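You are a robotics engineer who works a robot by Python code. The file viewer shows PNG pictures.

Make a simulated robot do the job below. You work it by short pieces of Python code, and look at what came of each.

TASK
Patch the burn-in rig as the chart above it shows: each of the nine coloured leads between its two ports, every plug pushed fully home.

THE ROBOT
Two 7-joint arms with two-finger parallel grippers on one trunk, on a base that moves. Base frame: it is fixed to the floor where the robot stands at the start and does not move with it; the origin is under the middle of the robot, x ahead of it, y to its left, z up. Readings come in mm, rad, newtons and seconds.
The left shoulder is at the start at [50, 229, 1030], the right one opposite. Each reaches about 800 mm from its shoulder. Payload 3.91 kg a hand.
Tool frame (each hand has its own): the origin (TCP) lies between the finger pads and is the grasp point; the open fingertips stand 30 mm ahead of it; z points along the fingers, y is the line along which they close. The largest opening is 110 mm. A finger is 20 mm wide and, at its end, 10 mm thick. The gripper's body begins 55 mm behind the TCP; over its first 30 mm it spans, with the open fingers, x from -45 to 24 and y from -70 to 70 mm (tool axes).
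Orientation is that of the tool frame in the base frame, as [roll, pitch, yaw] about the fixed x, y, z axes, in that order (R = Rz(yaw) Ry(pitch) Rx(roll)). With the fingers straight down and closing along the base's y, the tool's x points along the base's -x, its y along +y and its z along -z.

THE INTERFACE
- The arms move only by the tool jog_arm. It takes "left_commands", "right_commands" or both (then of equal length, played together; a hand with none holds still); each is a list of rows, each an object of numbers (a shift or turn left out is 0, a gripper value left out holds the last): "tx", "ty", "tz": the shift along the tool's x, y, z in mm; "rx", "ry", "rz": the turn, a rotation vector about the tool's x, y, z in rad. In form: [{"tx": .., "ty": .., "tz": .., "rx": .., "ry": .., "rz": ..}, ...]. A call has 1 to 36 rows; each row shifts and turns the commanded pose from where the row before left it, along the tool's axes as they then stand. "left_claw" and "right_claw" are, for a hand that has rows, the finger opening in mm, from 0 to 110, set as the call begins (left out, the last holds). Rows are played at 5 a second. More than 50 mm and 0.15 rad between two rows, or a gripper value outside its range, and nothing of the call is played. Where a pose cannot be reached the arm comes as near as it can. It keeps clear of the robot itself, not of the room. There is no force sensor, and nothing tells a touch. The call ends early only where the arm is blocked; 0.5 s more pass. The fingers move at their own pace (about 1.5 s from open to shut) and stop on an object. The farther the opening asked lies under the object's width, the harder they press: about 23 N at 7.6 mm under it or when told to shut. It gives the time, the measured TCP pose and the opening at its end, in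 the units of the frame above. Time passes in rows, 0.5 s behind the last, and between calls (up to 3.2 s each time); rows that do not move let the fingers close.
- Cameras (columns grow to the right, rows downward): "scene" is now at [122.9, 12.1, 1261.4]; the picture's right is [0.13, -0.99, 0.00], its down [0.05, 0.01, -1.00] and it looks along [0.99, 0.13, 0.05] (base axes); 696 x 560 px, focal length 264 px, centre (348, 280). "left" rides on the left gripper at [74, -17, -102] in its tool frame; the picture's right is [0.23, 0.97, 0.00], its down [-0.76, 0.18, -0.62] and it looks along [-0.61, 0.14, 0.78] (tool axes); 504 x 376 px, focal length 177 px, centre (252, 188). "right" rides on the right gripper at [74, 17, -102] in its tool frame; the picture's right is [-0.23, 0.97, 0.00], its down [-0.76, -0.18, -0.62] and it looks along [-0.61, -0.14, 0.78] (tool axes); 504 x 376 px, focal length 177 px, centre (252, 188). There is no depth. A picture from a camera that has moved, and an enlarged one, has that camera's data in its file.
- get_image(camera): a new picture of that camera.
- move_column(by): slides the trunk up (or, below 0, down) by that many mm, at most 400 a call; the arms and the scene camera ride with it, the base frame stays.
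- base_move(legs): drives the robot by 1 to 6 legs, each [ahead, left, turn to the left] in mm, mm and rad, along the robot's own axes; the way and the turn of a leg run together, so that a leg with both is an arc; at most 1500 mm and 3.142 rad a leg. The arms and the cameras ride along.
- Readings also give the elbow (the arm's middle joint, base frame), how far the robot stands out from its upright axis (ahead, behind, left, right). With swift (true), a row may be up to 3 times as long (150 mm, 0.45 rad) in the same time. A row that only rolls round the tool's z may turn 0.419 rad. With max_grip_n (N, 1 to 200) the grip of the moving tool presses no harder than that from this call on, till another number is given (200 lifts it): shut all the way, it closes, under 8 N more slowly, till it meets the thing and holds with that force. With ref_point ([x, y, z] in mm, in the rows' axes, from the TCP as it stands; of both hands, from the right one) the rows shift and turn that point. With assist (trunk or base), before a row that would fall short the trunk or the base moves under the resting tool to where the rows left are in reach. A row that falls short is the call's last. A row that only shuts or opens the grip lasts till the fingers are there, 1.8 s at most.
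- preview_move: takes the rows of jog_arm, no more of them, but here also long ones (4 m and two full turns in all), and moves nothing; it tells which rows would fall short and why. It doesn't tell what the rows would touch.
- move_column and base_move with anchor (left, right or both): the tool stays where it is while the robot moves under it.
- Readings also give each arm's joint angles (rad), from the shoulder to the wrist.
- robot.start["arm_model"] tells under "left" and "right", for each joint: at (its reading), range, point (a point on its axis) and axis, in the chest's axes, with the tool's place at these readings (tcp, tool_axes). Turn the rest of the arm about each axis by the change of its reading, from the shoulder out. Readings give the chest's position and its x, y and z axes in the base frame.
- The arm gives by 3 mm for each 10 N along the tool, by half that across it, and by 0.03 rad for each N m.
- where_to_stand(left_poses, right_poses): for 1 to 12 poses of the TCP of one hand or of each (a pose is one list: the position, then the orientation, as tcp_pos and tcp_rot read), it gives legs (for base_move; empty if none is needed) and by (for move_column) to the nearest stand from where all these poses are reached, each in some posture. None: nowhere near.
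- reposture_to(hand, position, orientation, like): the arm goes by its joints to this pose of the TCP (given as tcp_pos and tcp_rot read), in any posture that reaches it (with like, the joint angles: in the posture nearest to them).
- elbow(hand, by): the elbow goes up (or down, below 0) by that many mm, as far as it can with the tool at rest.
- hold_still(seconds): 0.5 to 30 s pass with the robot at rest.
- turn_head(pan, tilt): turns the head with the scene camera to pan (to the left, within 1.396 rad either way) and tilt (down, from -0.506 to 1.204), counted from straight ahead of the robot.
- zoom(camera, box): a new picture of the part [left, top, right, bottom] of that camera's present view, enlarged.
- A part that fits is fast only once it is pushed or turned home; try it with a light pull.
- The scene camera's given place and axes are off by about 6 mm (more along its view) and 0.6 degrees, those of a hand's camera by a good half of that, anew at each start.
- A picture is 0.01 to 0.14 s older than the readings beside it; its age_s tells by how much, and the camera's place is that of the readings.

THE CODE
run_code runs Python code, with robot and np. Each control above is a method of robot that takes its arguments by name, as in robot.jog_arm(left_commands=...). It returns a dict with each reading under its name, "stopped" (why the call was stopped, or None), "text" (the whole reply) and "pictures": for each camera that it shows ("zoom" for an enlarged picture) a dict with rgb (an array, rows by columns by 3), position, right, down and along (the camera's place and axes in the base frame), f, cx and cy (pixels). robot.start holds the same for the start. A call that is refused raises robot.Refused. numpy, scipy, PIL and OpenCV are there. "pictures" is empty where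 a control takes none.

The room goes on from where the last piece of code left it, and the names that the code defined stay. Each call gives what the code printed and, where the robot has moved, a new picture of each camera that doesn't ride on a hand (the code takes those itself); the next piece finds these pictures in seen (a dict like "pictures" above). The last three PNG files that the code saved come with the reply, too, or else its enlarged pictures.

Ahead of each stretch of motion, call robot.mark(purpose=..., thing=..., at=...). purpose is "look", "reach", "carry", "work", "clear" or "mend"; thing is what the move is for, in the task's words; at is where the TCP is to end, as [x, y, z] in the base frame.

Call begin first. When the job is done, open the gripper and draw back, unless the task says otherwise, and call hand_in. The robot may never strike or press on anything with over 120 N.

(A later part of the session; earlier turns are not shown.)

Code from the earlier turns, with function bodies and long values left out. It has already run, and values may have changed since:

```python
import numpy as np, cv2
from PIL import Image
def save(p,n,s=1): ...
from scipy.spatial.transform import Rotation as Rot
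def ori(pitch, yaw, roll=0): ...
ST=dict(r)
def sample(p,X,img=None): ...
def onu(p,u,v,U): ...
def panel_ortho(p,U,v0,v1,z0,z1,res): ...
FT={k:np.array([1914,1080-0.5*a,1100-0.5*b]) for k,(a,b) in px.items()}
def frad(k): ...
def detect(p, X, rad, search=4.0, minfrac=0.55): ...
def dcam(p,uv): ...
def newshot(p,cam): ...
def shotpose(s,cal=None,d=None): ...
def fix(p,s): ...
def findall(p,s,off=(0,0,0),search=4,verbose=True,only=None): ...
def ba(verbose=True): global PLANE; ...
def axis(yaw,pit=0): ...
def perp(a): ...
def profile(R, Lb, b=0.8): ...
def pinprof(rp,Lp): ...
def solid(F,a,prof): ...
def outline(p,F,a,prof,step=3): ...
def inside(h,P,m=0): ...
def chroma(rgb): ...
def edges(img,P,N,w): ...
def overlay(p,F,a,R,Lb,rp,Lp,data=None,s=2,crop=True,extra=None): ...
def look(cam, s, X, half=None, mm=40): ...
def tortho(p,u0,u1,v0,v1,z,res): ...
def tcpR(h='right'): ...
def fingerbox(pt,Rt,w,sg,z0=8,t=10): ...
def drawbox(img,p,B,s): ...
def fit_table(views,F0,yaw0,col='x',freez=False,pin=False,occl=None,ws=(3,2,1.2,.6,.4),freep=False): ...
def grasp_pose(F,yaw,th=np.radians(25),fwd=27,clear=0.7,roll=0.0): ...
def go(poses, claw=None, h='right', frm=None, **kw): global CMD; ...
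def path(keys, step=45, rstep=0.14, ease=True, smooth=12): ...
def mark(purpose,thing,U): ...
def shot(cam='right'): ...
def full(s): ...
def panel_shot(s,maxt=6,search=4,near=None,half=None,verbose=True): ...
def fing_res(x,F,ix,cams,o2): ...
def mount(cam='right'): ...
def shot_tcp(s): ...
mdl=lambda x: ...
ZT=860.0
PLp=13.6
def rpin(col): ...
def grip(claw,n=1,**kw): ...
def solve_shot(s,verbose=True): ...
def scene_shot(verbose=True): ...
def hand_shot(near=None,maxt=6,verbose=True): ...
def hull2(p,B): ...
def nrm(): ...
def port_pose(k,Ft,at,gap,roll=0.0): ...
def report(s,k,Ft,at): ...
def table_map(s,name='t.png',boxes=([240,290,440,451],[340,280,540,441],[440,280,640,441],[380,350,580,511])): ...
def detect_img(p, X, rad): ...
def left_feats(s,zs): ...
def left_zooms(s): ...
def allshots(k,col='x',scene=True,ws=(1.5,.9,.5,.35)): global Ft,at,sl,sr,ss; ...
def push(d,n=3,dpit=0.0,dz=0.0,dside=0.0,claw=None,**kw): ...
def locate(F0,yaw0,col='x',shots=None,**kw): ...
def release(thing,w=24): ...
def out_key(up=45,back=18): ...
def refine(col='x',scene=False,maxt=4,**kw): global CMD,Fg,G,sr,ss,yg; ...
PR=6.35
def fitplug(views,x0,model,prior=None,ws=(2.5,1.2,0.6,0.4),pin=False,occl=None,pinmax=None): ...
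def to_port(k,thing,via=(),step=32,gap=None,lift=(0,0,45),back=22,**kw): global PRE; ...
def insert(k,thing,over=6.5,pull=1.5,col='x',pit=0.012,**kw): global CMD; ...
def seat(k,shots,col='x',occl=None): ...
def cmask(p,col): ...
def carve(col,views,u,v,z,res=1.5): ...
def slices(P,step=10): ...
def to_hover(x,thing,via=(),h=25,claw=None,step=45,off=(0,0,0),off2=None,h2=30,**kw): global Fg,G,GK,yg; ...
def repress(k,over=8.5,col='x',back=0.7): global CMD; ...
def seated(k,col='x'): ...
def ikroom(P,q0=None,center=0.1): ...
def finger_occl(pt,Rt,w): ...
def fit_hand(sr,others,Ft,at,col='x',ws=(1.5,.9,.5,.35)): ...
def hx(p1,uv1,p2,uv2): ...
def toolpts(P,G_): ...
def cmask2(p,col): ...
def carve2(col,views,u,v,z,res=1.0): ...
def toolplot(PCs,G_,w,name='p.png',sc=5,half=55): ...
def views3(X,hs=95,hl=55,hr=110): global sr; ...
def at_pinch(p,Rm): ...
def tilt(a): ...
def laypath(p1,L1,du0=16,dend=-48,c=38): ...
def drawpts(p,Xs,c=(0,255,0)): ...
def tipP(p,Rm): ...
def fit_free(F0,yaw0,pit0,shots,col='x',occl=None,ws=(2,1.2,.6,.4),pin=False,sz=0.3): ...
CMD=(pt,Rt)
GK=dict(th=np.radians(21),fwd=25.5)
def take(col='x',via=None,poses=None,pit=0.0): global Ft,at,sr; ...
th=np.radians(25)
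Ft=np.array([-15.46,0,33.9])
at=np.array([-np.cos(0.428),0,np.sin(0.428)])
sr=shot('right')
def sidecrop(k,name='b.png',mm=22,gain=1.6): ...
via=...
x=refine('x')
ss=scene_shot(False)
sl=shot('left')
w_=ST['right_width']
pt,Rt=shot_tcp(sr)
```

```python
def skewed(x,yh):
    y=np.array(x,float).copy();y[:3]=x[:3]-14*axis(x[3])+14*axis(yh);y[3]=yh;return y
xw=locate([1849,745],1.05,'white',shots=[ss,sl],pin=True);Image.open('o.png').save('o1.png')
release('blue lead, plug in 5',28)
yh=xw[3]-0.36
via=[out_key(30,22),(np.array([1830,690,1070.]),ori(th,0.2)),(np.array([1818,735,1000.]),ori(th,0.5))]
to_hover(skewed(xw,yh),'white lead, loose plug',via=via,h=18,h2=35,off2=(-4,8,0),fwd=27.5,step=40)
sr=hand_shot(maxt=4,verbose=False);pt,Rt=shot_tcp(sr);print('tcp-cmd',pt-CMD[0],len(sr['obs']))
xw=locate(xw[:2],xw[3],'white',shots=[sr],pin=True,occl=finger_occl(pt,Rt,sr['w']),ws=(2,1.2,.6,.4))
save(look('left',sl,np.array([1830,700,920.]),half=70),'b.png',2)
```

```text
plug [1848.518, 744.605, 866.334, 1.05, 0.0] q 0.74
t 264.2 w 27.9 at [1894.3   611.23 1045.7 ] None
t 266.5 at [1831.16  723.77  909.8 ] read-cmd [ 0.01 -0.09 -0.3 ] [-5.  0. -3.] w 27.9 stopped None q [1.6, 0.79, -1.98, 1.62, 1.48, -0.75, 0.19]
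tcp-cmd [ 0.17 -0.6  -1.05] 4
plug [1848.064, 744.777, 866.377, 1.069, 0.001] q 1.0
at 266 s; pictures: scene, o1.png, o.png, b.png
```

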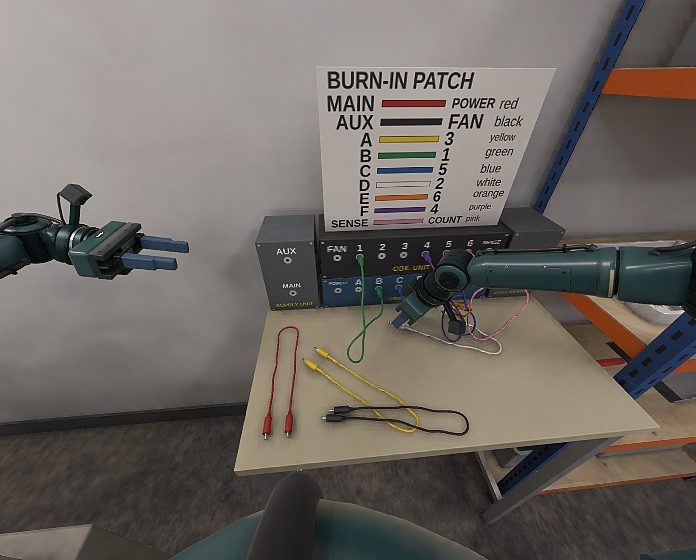

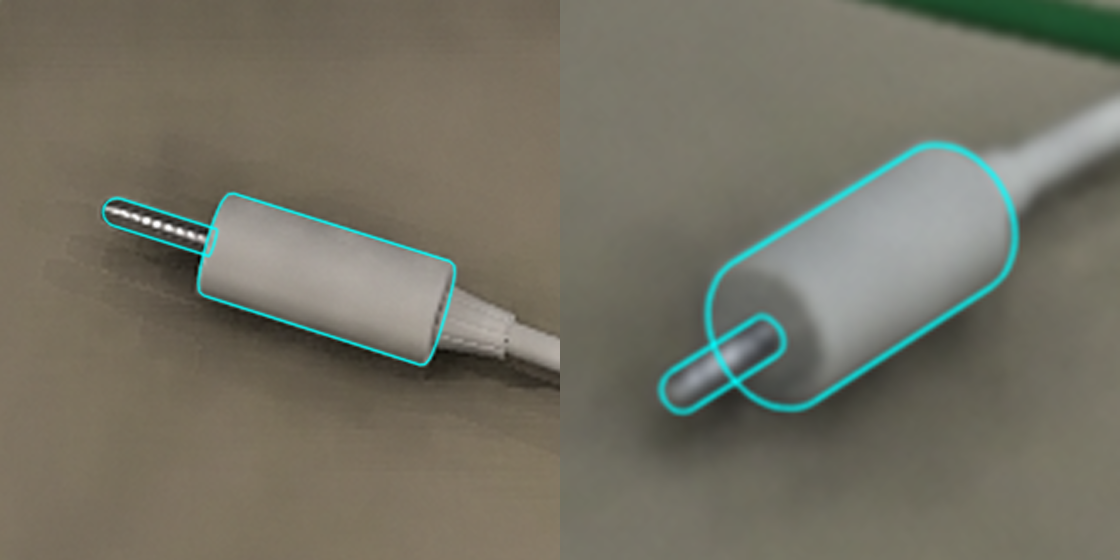

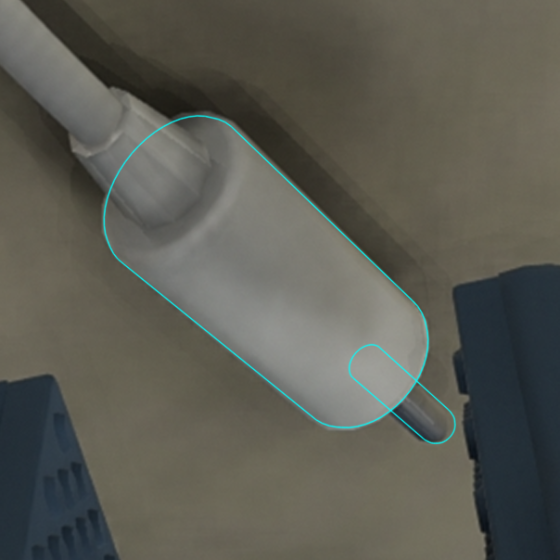

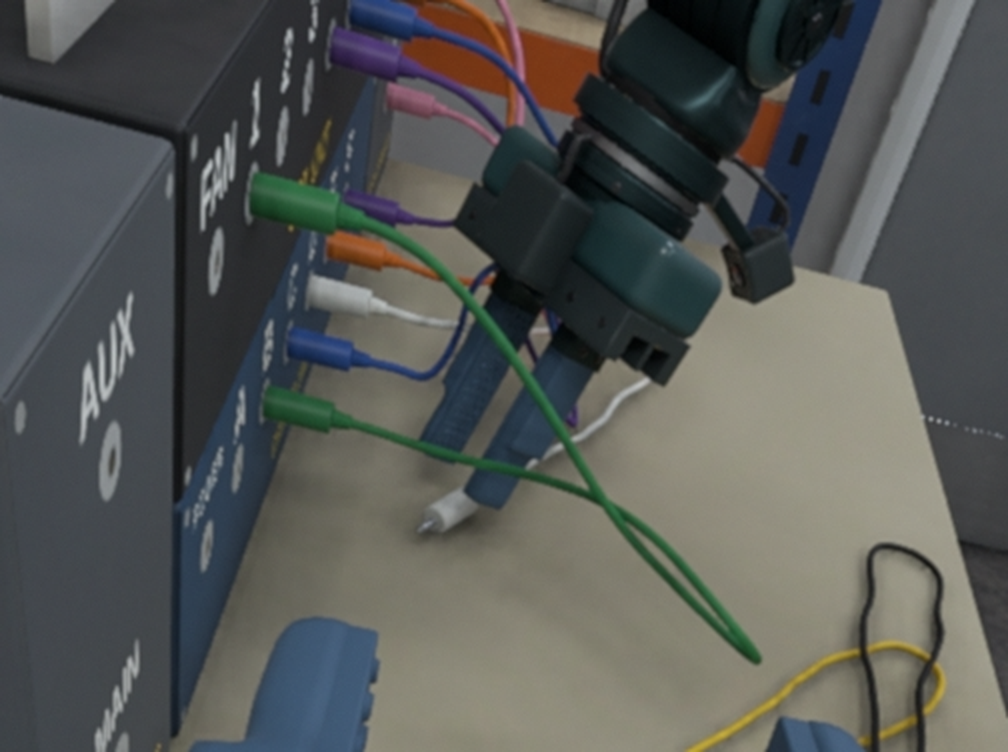

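```python
CMD=(pt,Rt);y=skewed(xw,yh);Fg,yg=y[:3].copy(),yh;G=grasp_pose(Fg,yg,**GK)
take('white')
w_=ST['right_width'];assert 10.8<w_<12.4,w_
to_port('n2','white lead, plug to 2',via=[(np.array([1818,732,945.]),ori(th,0.5)),(np.array([1822,757,1015.]),ori(th,0.12))],lift=None,step=22,back=20)
allshots('n2','white')
save(look('left',sl,FT['n2']+[-90,-40,-60],half=80),'b.png',2)
```

```text
t 267.5 at [1832.33  724.25  892.9 ] read-cmd [1.4  0.34 0.76] [ 3.  0. -3.] w 27.9 stopped None q [1.56, 0.78, -1.99, 1.6, 1.47, -0.72, 0.19]
t 268.3 w 11.7 at [1832.42  724.35  893.1 ] None
tcp-G [ 0.29  0.37 -0.15] expected [-13.55   0.    34.69] in hand [-14.45   0.04  34.05] [-0.916, -0.001, 0.402] q 1.0 [(0, 0, 60)]
t 270.9 at [1880.07  771.35 1046.4 ] read-cmd [0.14 0.67 1.3 ] [ 1.  1. -1.] w 11.7 stopped None q [1.83, 0.53, -1.88, 1.48, 1.46, -1.18, 1.0]
in hand [-15.32  -0.1   36.08] [-0.911, 0.006, 0.412] q 0.69 [(0, 0, 58), (2, 0, 48), (2, 1, 40)] feat 18 4 tcp-cmd [0.97 0.35 0.78]
n2 tip depth -2.43 side 0.38 up -0.91 | face gap 16.03 | yaw 0.007 pitch -0.012
at 271 s; pictures: scene, o2.png, o.png, b.png
```

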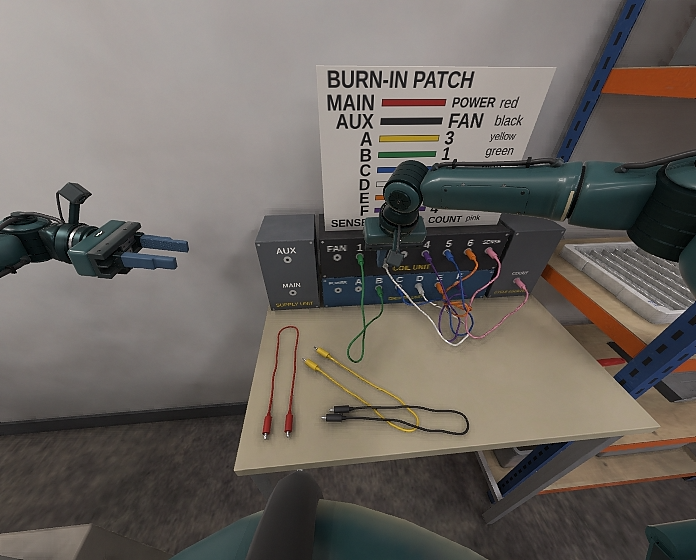

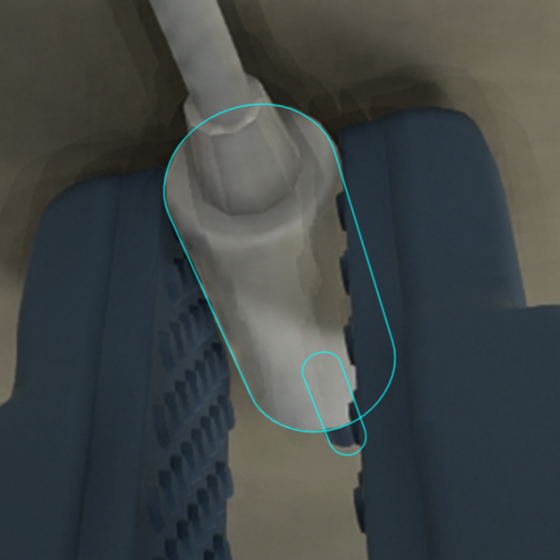

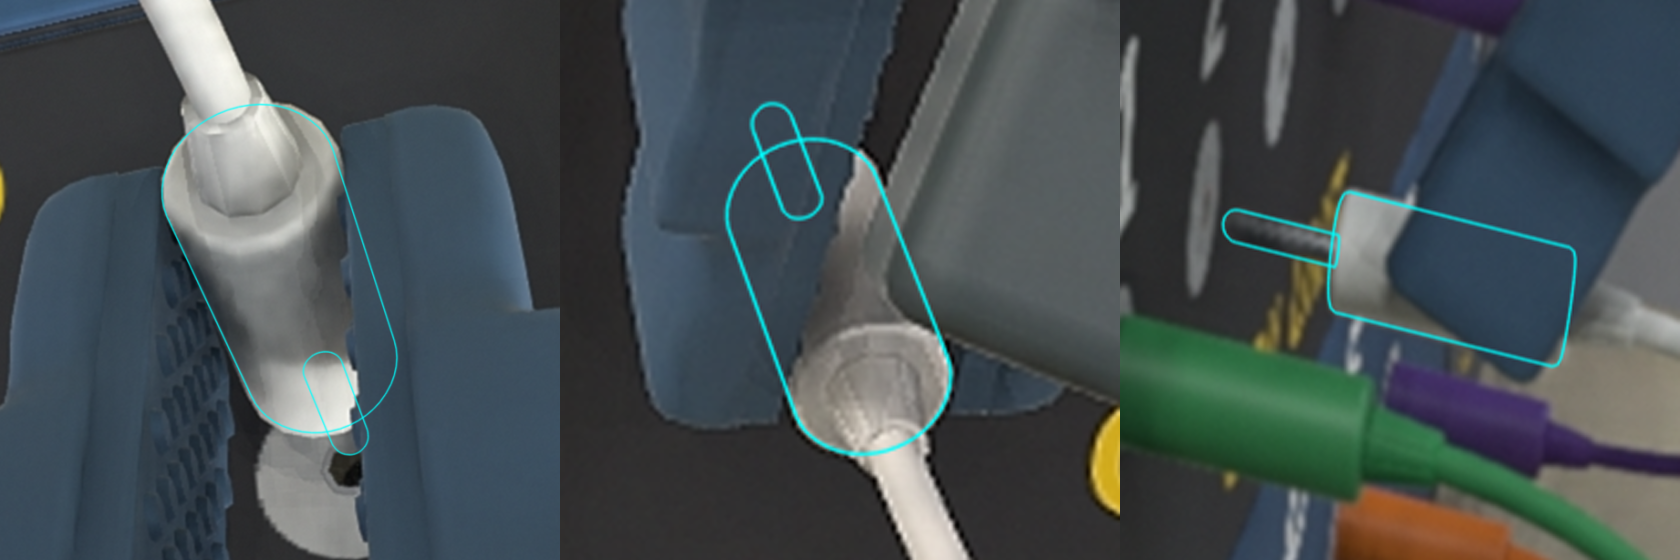

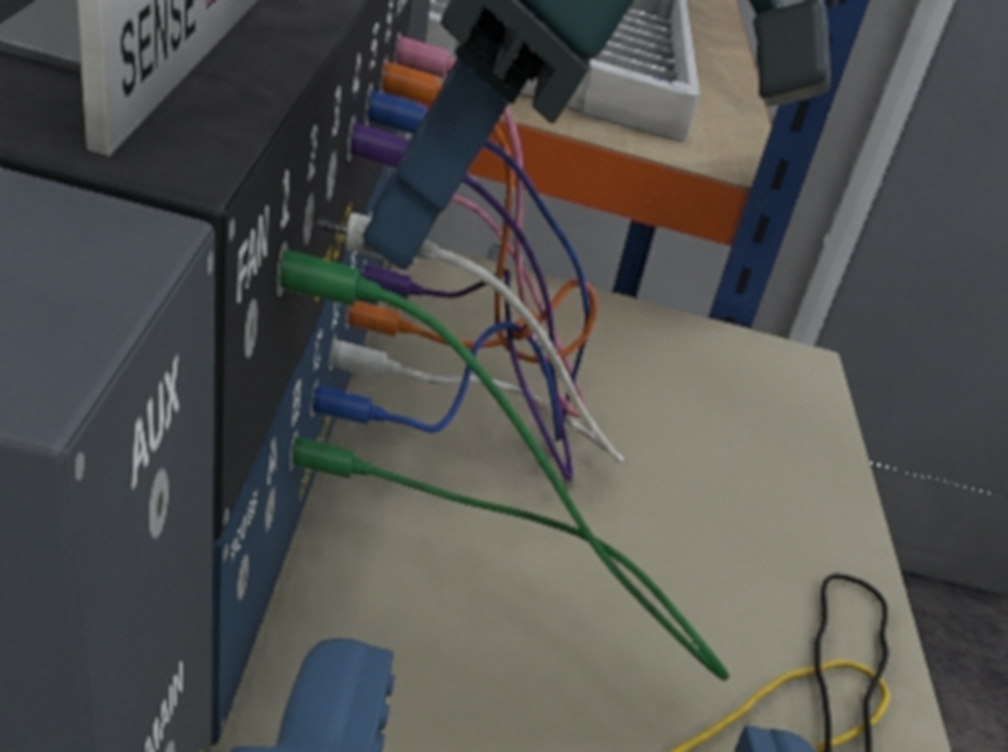

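```python
insert('n2','white lead, plug in 2',over=7.5,col='white')
pt,Rt=shot_tcp(sr);_=seat('n2',[sr,sl],'white',occl=finger_occl(pt,Rt,sr['w']));sidecrop('n2',gain=1.1);_=seat('n5',[ss,sl])
PC_green=carve2('green',[look('scene',ss,np.array([1800,820,930.]),half=90),look('left',sl,np.array([1800,820,930.]),half=90)],(1690,1925),(740,900),(861,1030),1.5);slices(PC_green,15)
```

```text
t 273.3 at [1897.06  771.95 1046.6 ] read-cmd [1.94 1.06 0.31] [-2. -6. -3.] w 11.7 stopped None q [1.81, 0.5, -1.87, 1.42, 1.44, -1.17, 0.98]
in hand [-14.69   0.02  36.81] [-0.867, 0.001, 0.498] q 0.77 [(0, 0, 36), (2, 0, 49)] feat 20 4 tcp-cmd [ 1.76  0.23 -0.46]
n2 tip depth 13.76 side 0.14 up -2.37 | face gap -0.21 | yaw -0.007 pitch -0.089
n2 [('right', -0.73, 0.008, 0.96, 56), ('left', -0.67, 0.029, 0.73, 51)]
n5 [('scene', -0.33, 0.014, 0.94, 95), ('left', 0.44, 0.01, 0.71, 33)]
1920 [(770, 919), (823, 1019)]
1905 [(824, 1020), (771, 920), (815, 945)]
1890 [(825, 1021), (818, 946), (772, 920)]
1875 [(824, 1017), (772, 918), (821, 946)]
1860 [(825, 1009), (774, 918), (823, 946)]
1845 [(778, 919), (826, 946), (789, 982), (826, 999)]
1830 [(786, 968), (828, 987), (829, 948), (785, 922)]
1815 [(831, 974), (828, 948), (786, 954), (795, 928)]
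1800 [(831, 958), (830, 947), (798, 943), (808, 934)]
1785 [(822, 939), (830, 943)]
1770 [(832, 938), (833, 932)]
1755 [(848, 937), (852, 931), (835, 931), (837, 922)]
1740 [(864, 933), (867, 928), (838, 921), (838, 914)]
1725 [(843, 909), (870, 922)]
at 273 s; pictures: scene, o.png, b.png
```

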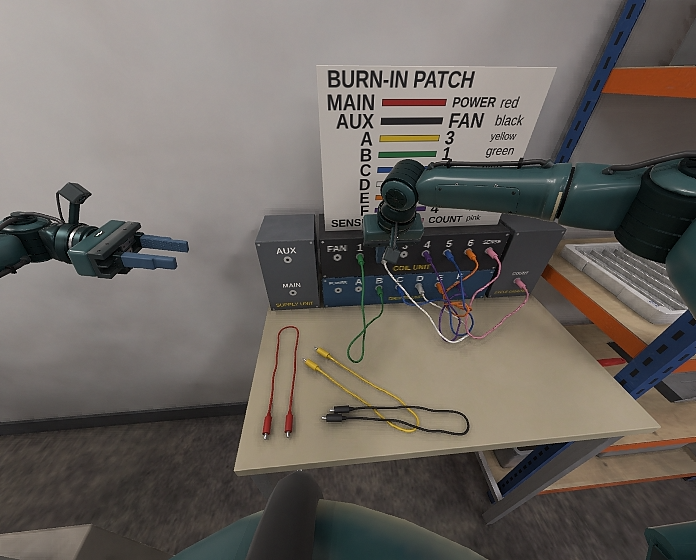

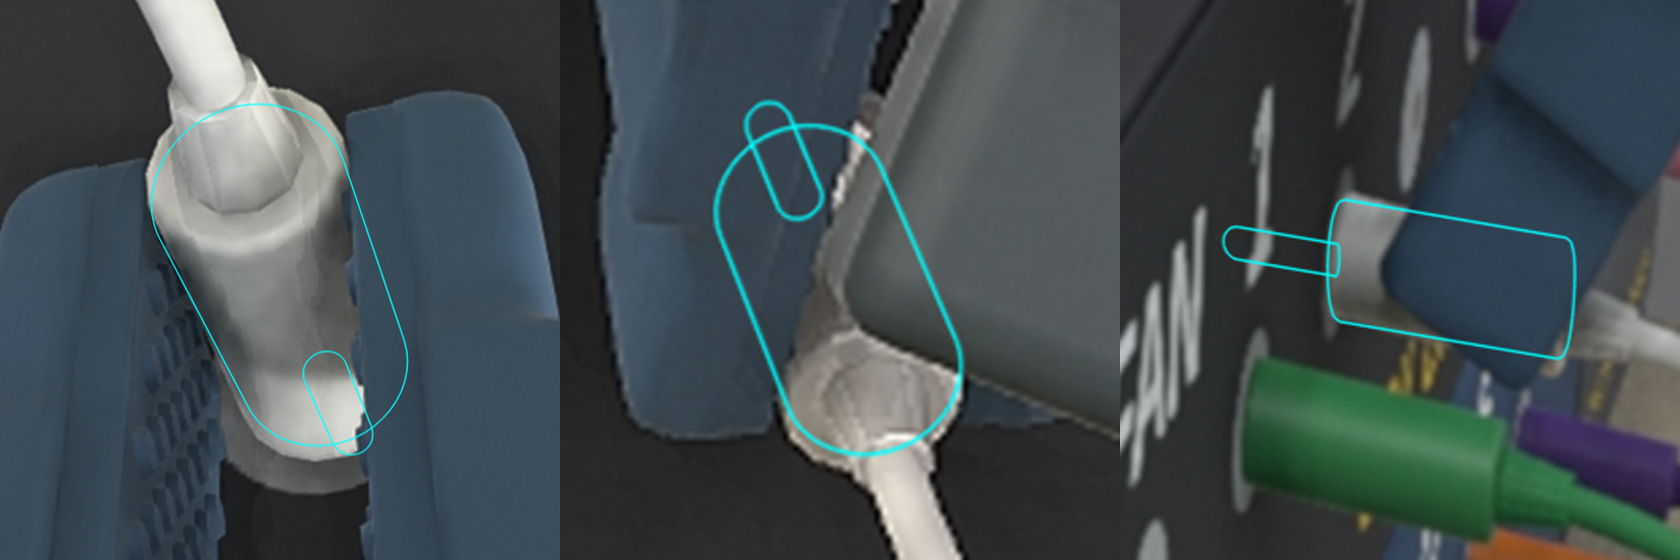

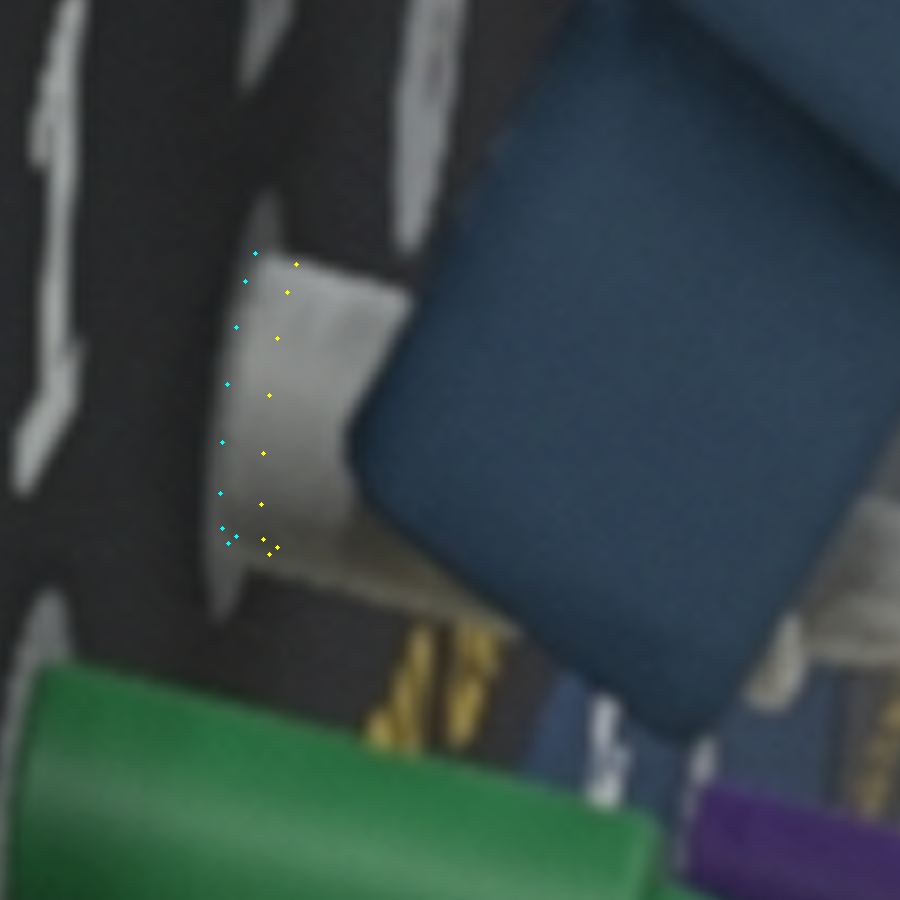

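```python
def handboxes(w):
    B=[((-24,-56,-76),(24,56,-57)),((-24,-54,-112),(24,54,-76)),((-45,-22,-118),(-24,22,-68)),((56,-1,-120),(92,35,-84)),((-36,-36,-230),(36,36,-112))]
    for s_ in(-1,1):
        a,b=sorted((s_*w/2,s_*(w/2+10)));B.append(((-10,a,5),(10,b,30)));a,b=sorted((s_*w/2,s_*(w/2+15)));B.append(((-11,a,-57),(11,b,5)))
    return B
def clearance(P,pts,w=12):
    T=(pts-P[0])@P[1];out=[]
    for lo,hi in handboxes(w):
        d=np.maximum(np.array(lo)-T,T-np.array(hi));out.append((np.linalg.norm(np.maximum(d,0),axis=1)+np.minimum(d.max(1),0)).min())
    i=int(np.argmin(out));return round(out[i]),['rail','body','box','cam','wrist','tip','fing','tip','fing'][i]
def poly(p):
    p=np.array(p,float);return np.vstack([np.linspace(a,b,12) for a,b in zip(p[:-1],p[1:])])
GREEN=poly([(1925,823.5,1020),(1888,824,1020),(1875,824,1017),(1845,826,999),(1815,831,974),(1800,831,958),(1785,830,943),(1755,835,925),(1725,843,909),(1715,857,912),(1725,870,922),(1740,865,930),(1755,850,935),(1785,822,939),(1800,808,934),(1830,785,922),(1860,774,918),(1925,770,919)])
x=locate([1786,933],0.75,'x',shots=[ss,sl],pin=True)
Gp=grasp_pose(x[:3],x[3],fwd=27.5);print(clearance(Gp,GREEN,24),ikroom(Gp))
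Ft_,at_=np.array([-14.5,0,35.3]),np.array([-0.906,0,0.423])
def rolled(r,yaw=0): return Rot.from_euler('z',yaw).as_matrix()@Rot.from_rotvec([r,0,0]).as_matrix()@ori(th,0)
viaA=[(np.array([1782,918,915.]),rolled(-0.25,0.5)),(np.array([1820,890,930.]),rolled(-0.65,0.15))]
pre=port_pose('A',Ft_,at_,PLp+5,roll=-0.85)
ps=path([Gp]+viaA+[(pre[0]-nrm()*14+[0,6,0],pre[1]),pre],step=22)+[port_pose('A',Ft_,at_,-3,roll=-0.85)]
q=None
for P in ps:
    q,e,m,el,wr=ikroom(P,q);print(P[0].round(),clearance(P,GREEN),q.round(2),e,m,el,wr)
```

```text
plug [1785.074, 931.413, 866.363, 0.801, 0.0] q 0.46
(4, 'rail') (array([ 1.42,  0.43, -1.8 ,  1.71,  1.12, -0.93,  0.64]), 0.0, 0.76, array([1621.,  579., 1148.]), array([1710.,  854., 1064.]))
[1769.  913.  896.] (7, 'rail') [ 1.44  0.4  -1.82  1.72  1.07 -0.98  0.74] 0.0 0.75 [1625.  588. 1154.] [1705.  865. 1069.]
[1775.  915.  904.] (19, 'rail') [ 1.39  0.36 -1.73  1.71  0.95 -1.17  0.85] 0.0 0.76 [1626.  601. 1139.] [1698.  886. 1076.]
[1781.  916.  912.] (31, 'rail') [ 1.37  0.3  -1.71  1.69  0.87 -1.32  0.95] 0.0 0.69 [1631.  620. 1134.] [1693.  909. 1080.]
[1789.  913.  918.] (41, 'rail') [ 1.39  0.23 -1.72  1.63  0.85 -1.43  1.01] 0.0 0.57 [1636.  640. 1139.] [1695.  929. 1082.]
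[1799.  906.  922.] (48, 'rail') [ 1.43  0.16 -1.77  1.56  0.86 -1.52  1.06] 0.0 0.48 [1640.  661. 1149.] [1702.  947. 1080.]
[1809.  898.  926.] (50, 'fing') [ 1.46  0.09 -1.83  1.46  0.89 -1.6   1.1 ] 0.0 0.41 [1643.  683. 1158.] [1711.  963. 1075.]
[1820.  890.  929.] (44, 'fing') [ 1.48  0.02 -1.88  1.35  0.91 -1.67  1.12] 0.0 0.34 [1643.  705. 1163.] [1725.  978. 1068.]
[1836.  876.  932.] (38, 'fing') [ 1.48 -0.02 -1.91  1.23  0.92 -1.71  1.08] 0.0 0.3 [1642.  717. 1163.] [1746.  981. 1062.]
[1852.  861.  935.] (34, 'fing') [ 1.47 -0.06 -1.91  1.11  0.9  -1.74  1.02] 0.0 0.27 [1640.  728. 1157.] [1767.  981. 1056.]
[1870.  848.  936.] (24, 'rail') [ 1.43 -0.09 -1.89  0.97  0.85 -1.76  0.94] 0.0 0.25 [1637.  738. 1147.] [1790.  978. 1050.]
[1879.  843.  937.] (17, 'rail') [ 1.41 -0.09 -1.86  0.93  0.8  -1.74  0.9 ] 0.0 0.26 [1637.  738. 1142.] [1800.  973. 1050.]
[1901.  843.  937.] (12, 'rail') [ 1.37 -0.14 -1.78  0.76  0.71 -1.69  0.8 ] 0.0 0.26 [1631.  754. 1131.] [1821.  973. 1050.]
at 273 s; pictures: o.png
```

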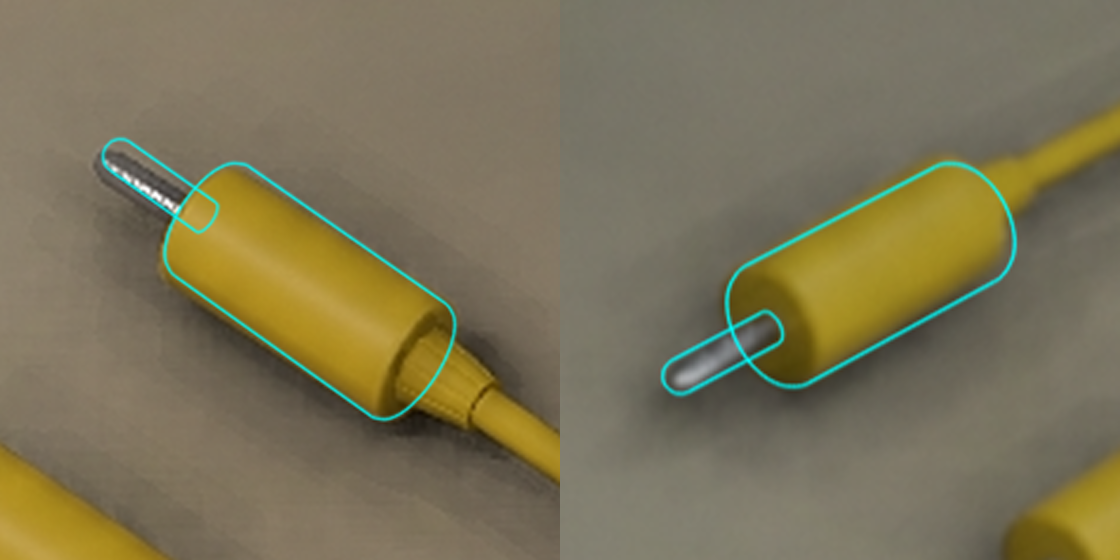

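```python
release('white lead, plug in 2',24)
via=[out_key(32,22),(np.array([1815,850,1068.]),ori(th,0.3)),(np.array([1770,915,1000.]),ori(th,0.65))]
to_hover(x,'yellow lead, far plug',via=via,h=18,h2=30,fwd=27.5,step=42)
x=refine('x')
ss=scene_shot(False);_=seat('n2',[ss],'white')
```

```text
t 273.9 w 23.8 at [1894.57  770.19 1046.8 ] None
t 276.1 at [1765.32  911.49  910.6 ] read-cmd [-0.61 -0.18  0.47] [ 1. -3. -2.] w 23.8 stopped None q [1.6, 0.4, -1.96, 1.74, 1.22, -0.84, 0.71]
tcp-cmd [-0.38  0.73  0.33] feat 6
plug [1784.15, 931.415, 866.346, 0.83, 0.001] q 0.99
n2 [('scene', -0.39, 0.008, 0.92, 90)]
at 276 s; pictures: scene, o.png
```

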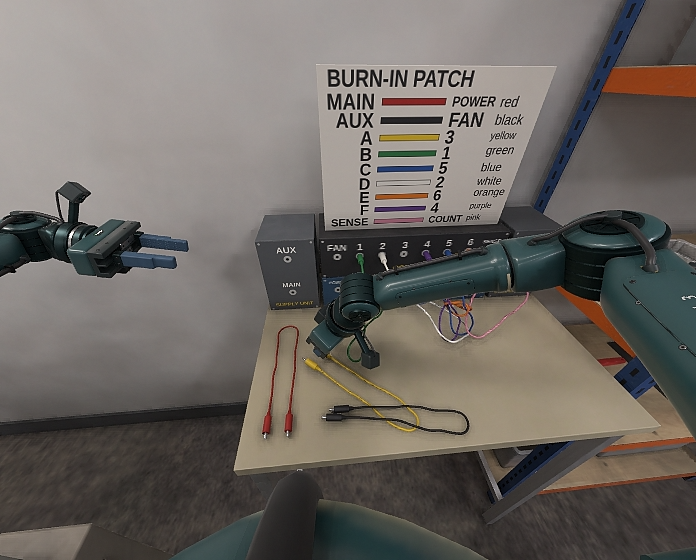

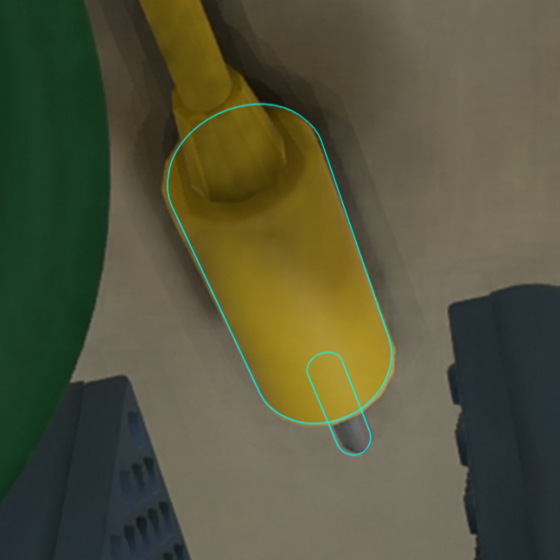

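```python
take('x')
w_=ST['right_width'];print(w_);assert 10.8<w_<12.8,w_
PRE=port_pose('A',Ft,at,PLp+5,roll=-0.85);mark('carry','yellow lead, plug to A',port_pose('A',Ft,at,0,roll=-0.85)[0])
go(path([CMD]+viaA+[(PRE[0]-nrm()*14+[0,6,0],PRE[1]),PRE],step=16,rstep=0.11))
allshots('A')
save(look('scene',ss,np.array([1780,850,900.]),half=150),'b.png',1.8)
```

```text
t 277.0 at [1765.82  911.52  892.  ] read-cmd [ 0.24  0.4  -0.11] [ 2. -1. -1.] w 23.8 stopped None q [1.56, 0.39, -1.97, 1.71, 1.2, -0.8, 0.68]
t 277.8 w 11.7 at [1765.33  909.79  891.  ] None
tcp-G [-0.45 -1.03 -0.41] expected [-15.08   0.    35.09] in hand [-16.05   0.02  35.85] [-0.911, -0.001, 0.412] q 1.0 [(0, 0, 54)]
11.7
t 281.9 at [1877.27  842.01  935.7 ] read-cmd [-0.66 -1.32 -1.06] [-3. -1. -1.] w 11.7 stopped None q [1.54, -0.16, -2.16, 0.92, 1.13, -1.62, 0.99]
in hand [-15.34   0.04  34.86] [-0.919, 0.005, 0.394] q 0.71 [(0, 0, 58), (1, 0, 20), (2, 0, 21), (2, 1, 39)] feat 9 3 tcp-cmd [-0.36 -0.54 -0.97]
A tip depth -6.37 side 0.19 up -0.36 | face gap 19.97 | yaw 0.021 pitch 0.010
at 282 s; pictures: scene, o2.png, o.png, b.png
```

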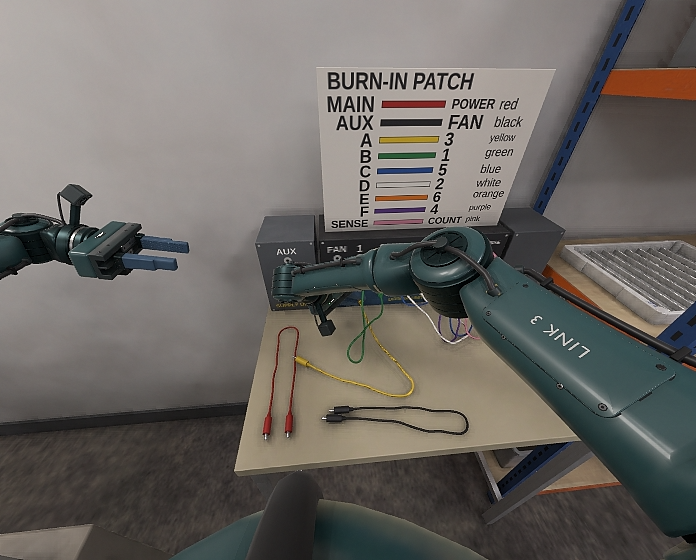

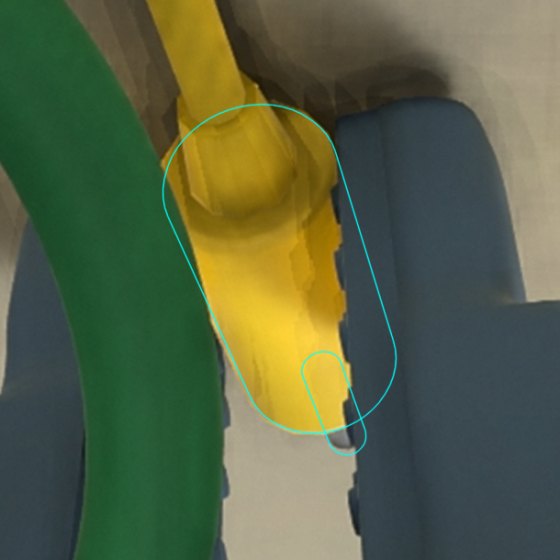

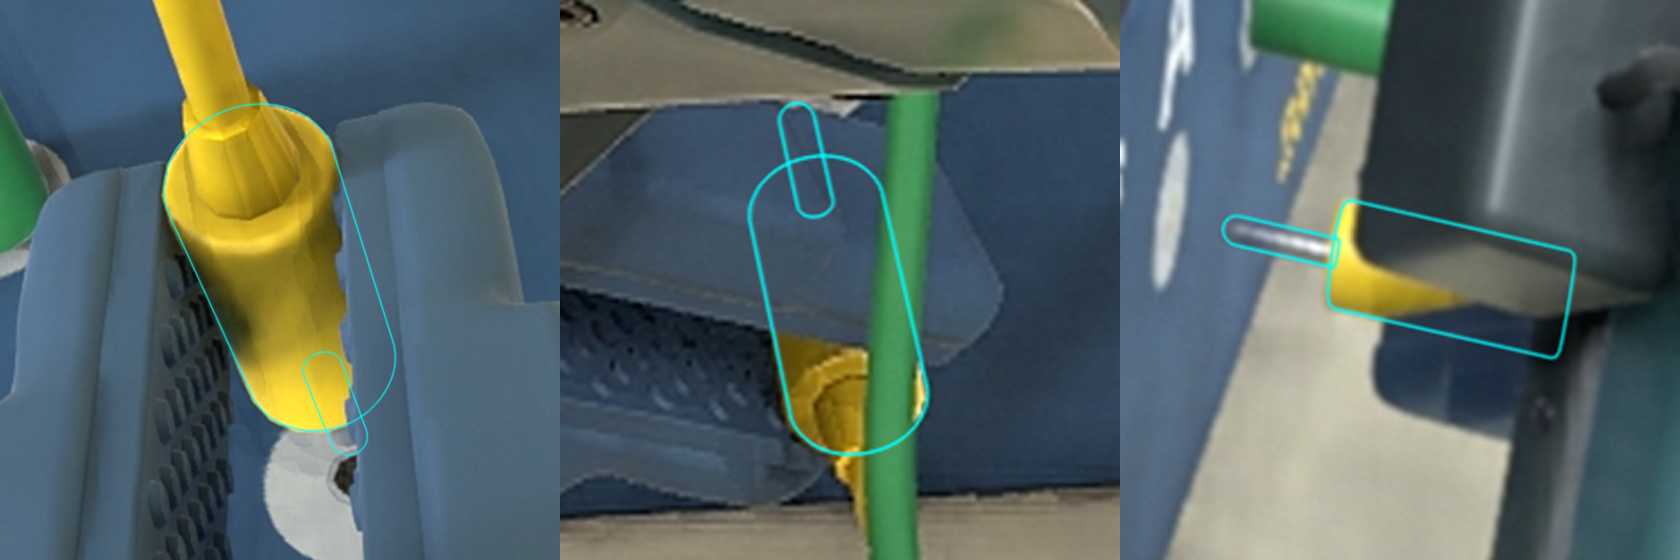

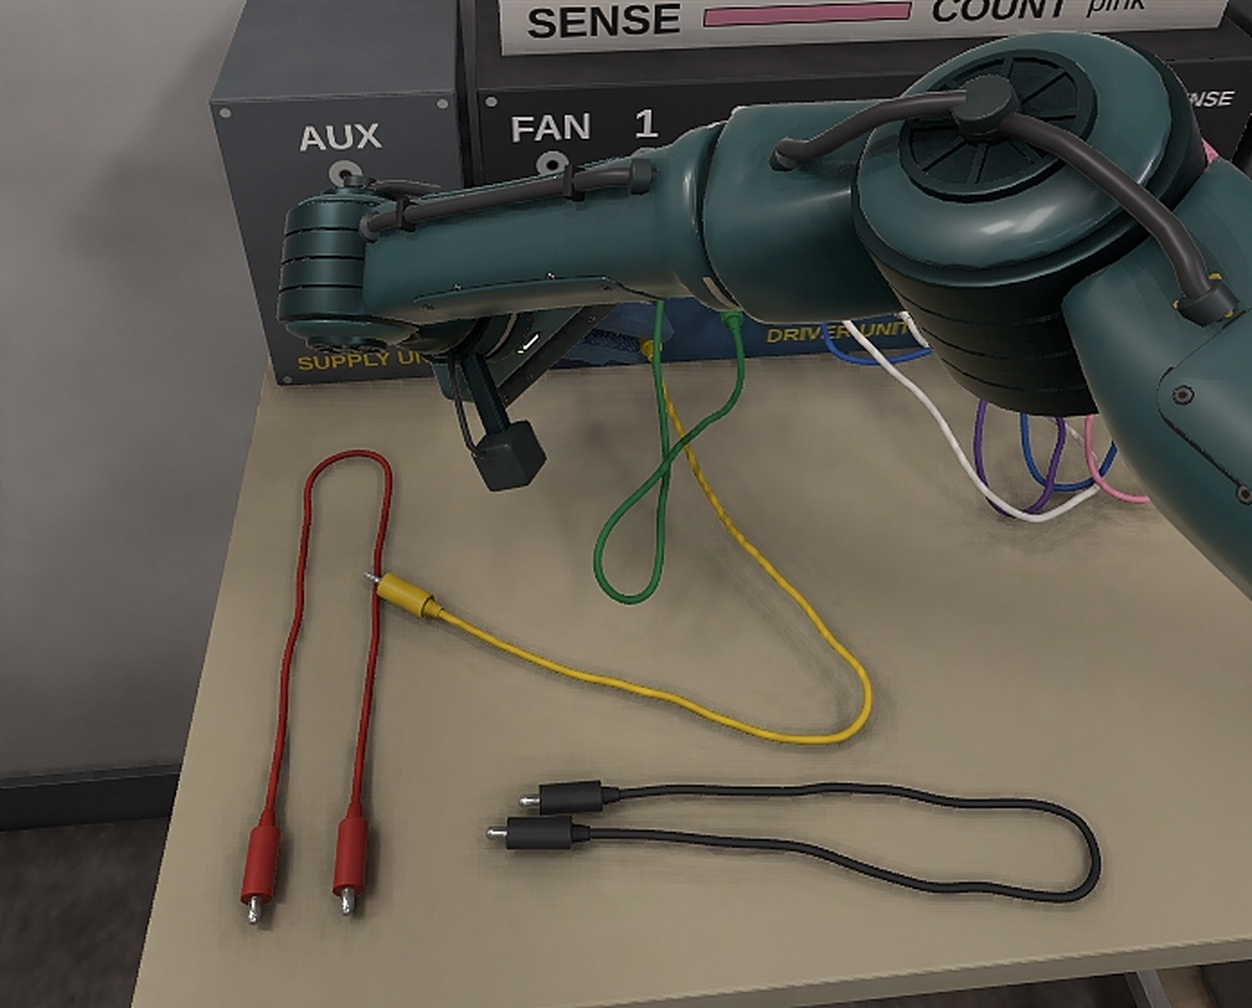

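```python
print(len(ss['obs']),list(sl['obs']),list(sr['obs']))
def insert(k,thing,over=6.5,pull=1.5,col='x',pit=0.012,**kw):
    global CMD
    CMD=shot_tcp(sr);mark('work',thing,port_pose(k,Ft,at,0,**kw)[0])
    g0=(FT[k]-CMD[0]-CMD[1]@Ft)@nrm();side=Rot.from_rotvec(nrm()*kw.get('roll',0)).apply(np.cross([0,0,1],nrm()))
    def P(g,pt_):
        p,Rm=port_pose(k,Ft,at,g,**kw);piv=FT[k]-nrm()*max(g-PLp,0);Q=Rot.from_rotvec(-side*pt_).as_matrix();return piv+Q@(p-piv),Q@Rm
    ps=[P(max(PLp+1,g0-3),0),P(PLp-2,0),P(7,pit*.5),P(2,pit),P(-2.5,pit),P(-over,pit*1.3),P(-over,pit*1.3),P(-2,pit*.5),P(pull,0)]
    go(ps);allshots(k,col)
insert('A','yellow lead, plug in A',over=7.5,roll=-0.85)
pt,Rt=shot_tcp(sr);_=seat('A',[sr,sl],'x',occl=finger_occl(pt,Rt,sr['w']));sidecrop('A',gain=1.3)
```

```text
8 ['n3', 'A', 's5'] ['C', 's6', 's7', 's10', 'n2', 'n3', 'POWER', 's9', 's11']
t 284.2 at [1898.57  842.8   937.  ] read-cmd [ 1.95 -0.49  0.38] [2. 3. 2.] w 11.7 stopped None q [1.49, -0.21, -2.11, 0.73, 1.09, -1.6, 0.87]
in hand [-15.13  -0.04  34.09] [-0.923, 0.002, 0.385] q 0.93 [(0, 0, 59), (1, 0, 21)] feat 12 2 tcp-cmd [ 1.61 -0.01  0.05]
A tip depth 13.19 side 0.63 up 0.41 | face gap 0.40 | yaw 0.008 pitch 0.004
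A [('right', -0.32, 0.003, 1.0, 60), ('left', 0.0, 0.0, 1.0, 0)]
at 284 s; pictures: scene, o.png, b.png
```

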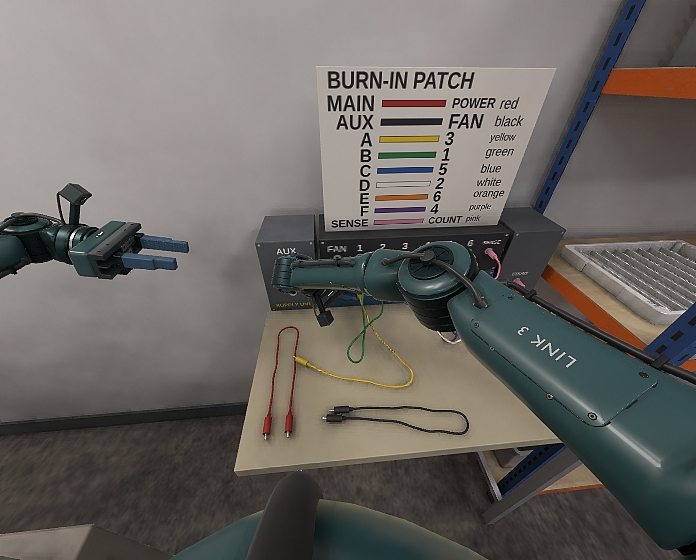

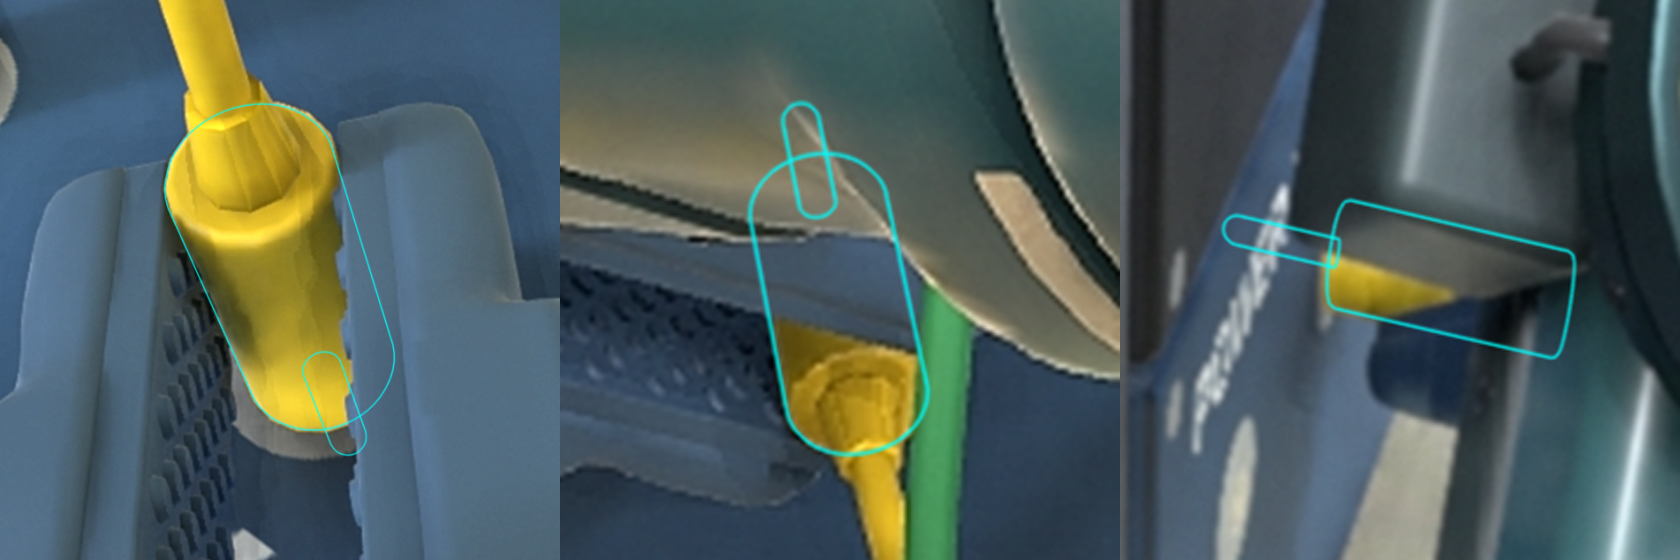

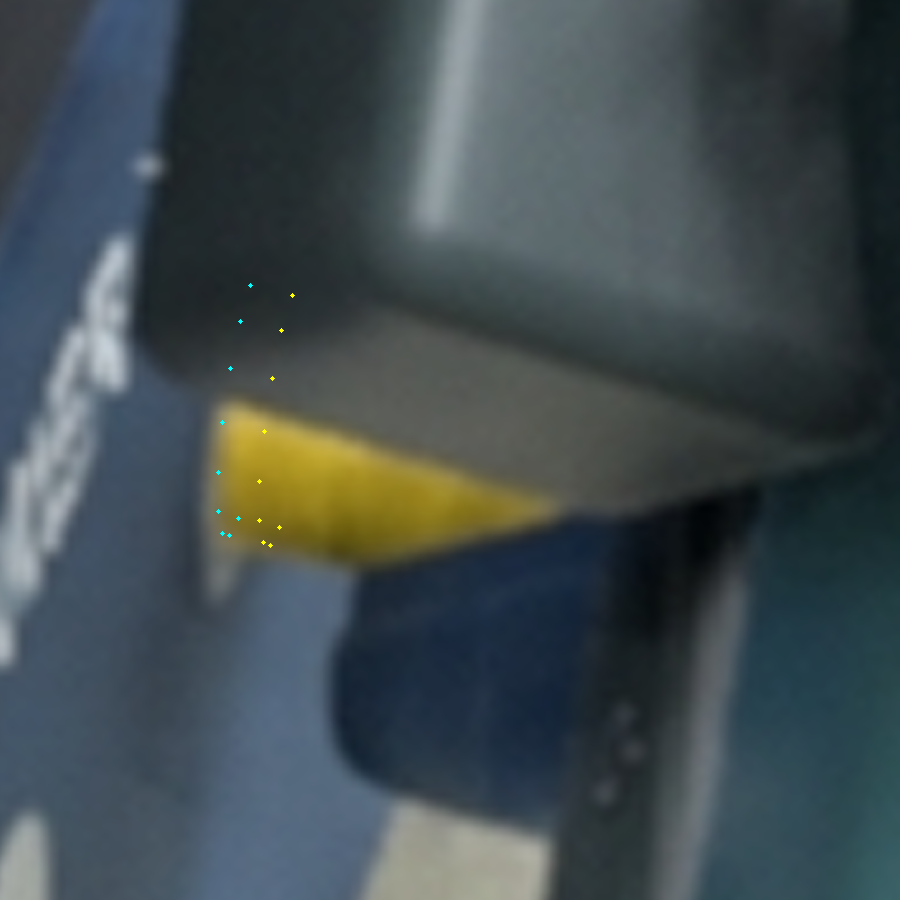

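```python
v_=look('scene',ss,np.array([1750,965,866.]),half=58);save(v_,'a.png',1.3)
P=cmask(v_,'yellow');
O=tortho(v_,1690,1810,900,1030,ZT+PR,0.25);Image.fromarray(O).save('t.png');print(O.shape)
```

```text
(480, 520, 3)
at 284 s; pictures: a.png, t.png
```

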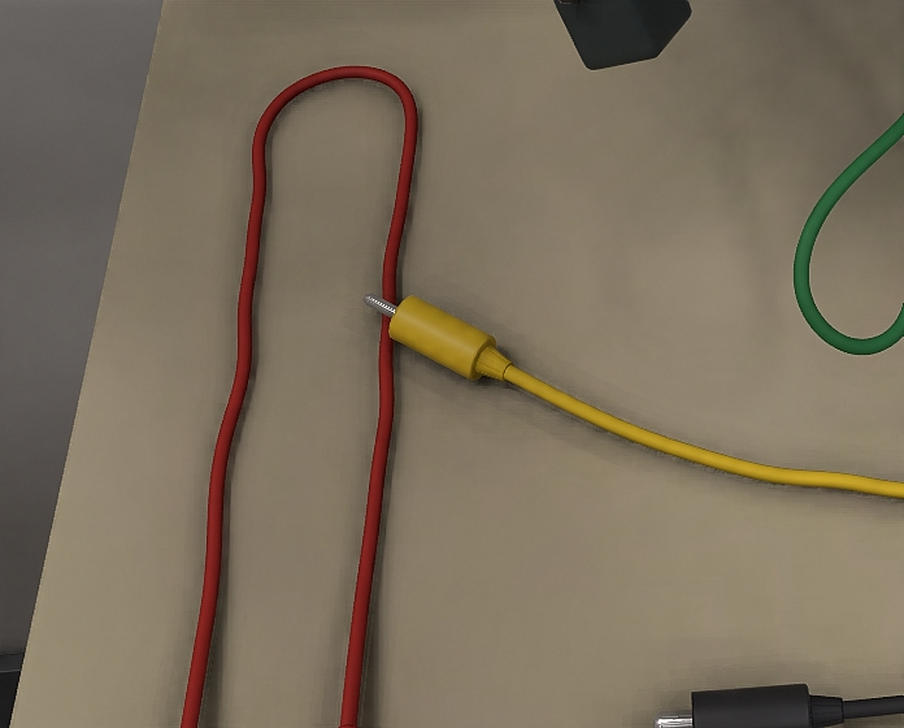

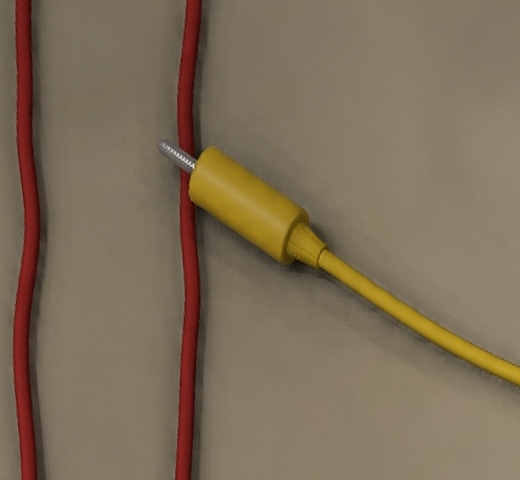

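```python
x=locate([1767.5,979.5],0.95,'x',shots=[ss,sl],pin=True);Image.open('o.png').save('o1.png')
release('yellow lead, plug in A',24)
via=[(CMD[0]-CMD[1][:,2]*36+[-8,0,0],CMD[1]),(np.array([1815,920,972.]),rolled(-0.45,0.35))]
Gp=grasp_pose(x[:3],x[3],fwd=28.5)
ps=path([CMD]+via+[(Gp[0]+[0,0,45],Gp[1]),(Gp[0]+[0,0,18],Gp[1])],step=36);print([clearance(P,GREEN,24) for P in ps])
to_hover(x,'yellow lead, second plug',via=via,h=18,h2=27,fwd=28.5,step=36,claw=20)
x=refine('x')
ss=scene_shot(False);_=seat('A',[ss],'x')
```

```text
plug [1767.039, 979.244, 866.272, 0.95, 0.004] q 0.59
t 284.8 w 24.5 at [1896.42  841.96  937.  ] None
[(30, 'rail'), (36, 'fing'), (38, 'fing'), (45, 'fing'), (54, 'fing'), (63, 'fing'), (70, 'fing'), (70, 'rail'), (67, 'rail'), (64, 'rail'), (51, 'rail'), (41, 'rail')]
t 287.7 at [1750.23  957.11  912.3 ] read-cmd [-0.23  1.04  2.26] [ 2.  2. -4.] w 20.3 stopped None q [1.48, 0.32, -1.83, 1.68, 1.22, -0.91, 0.55]
tcp-cmd [0.62 0.6  0.02] feat 3
plug [1766.425, 978.637, 866.348, 0.957, -0.0] q 1.0
A [('scene', 0.03, 0.0, 0.67, 5)]
at 288 s; pictures: scene, o1.png, o.png
```

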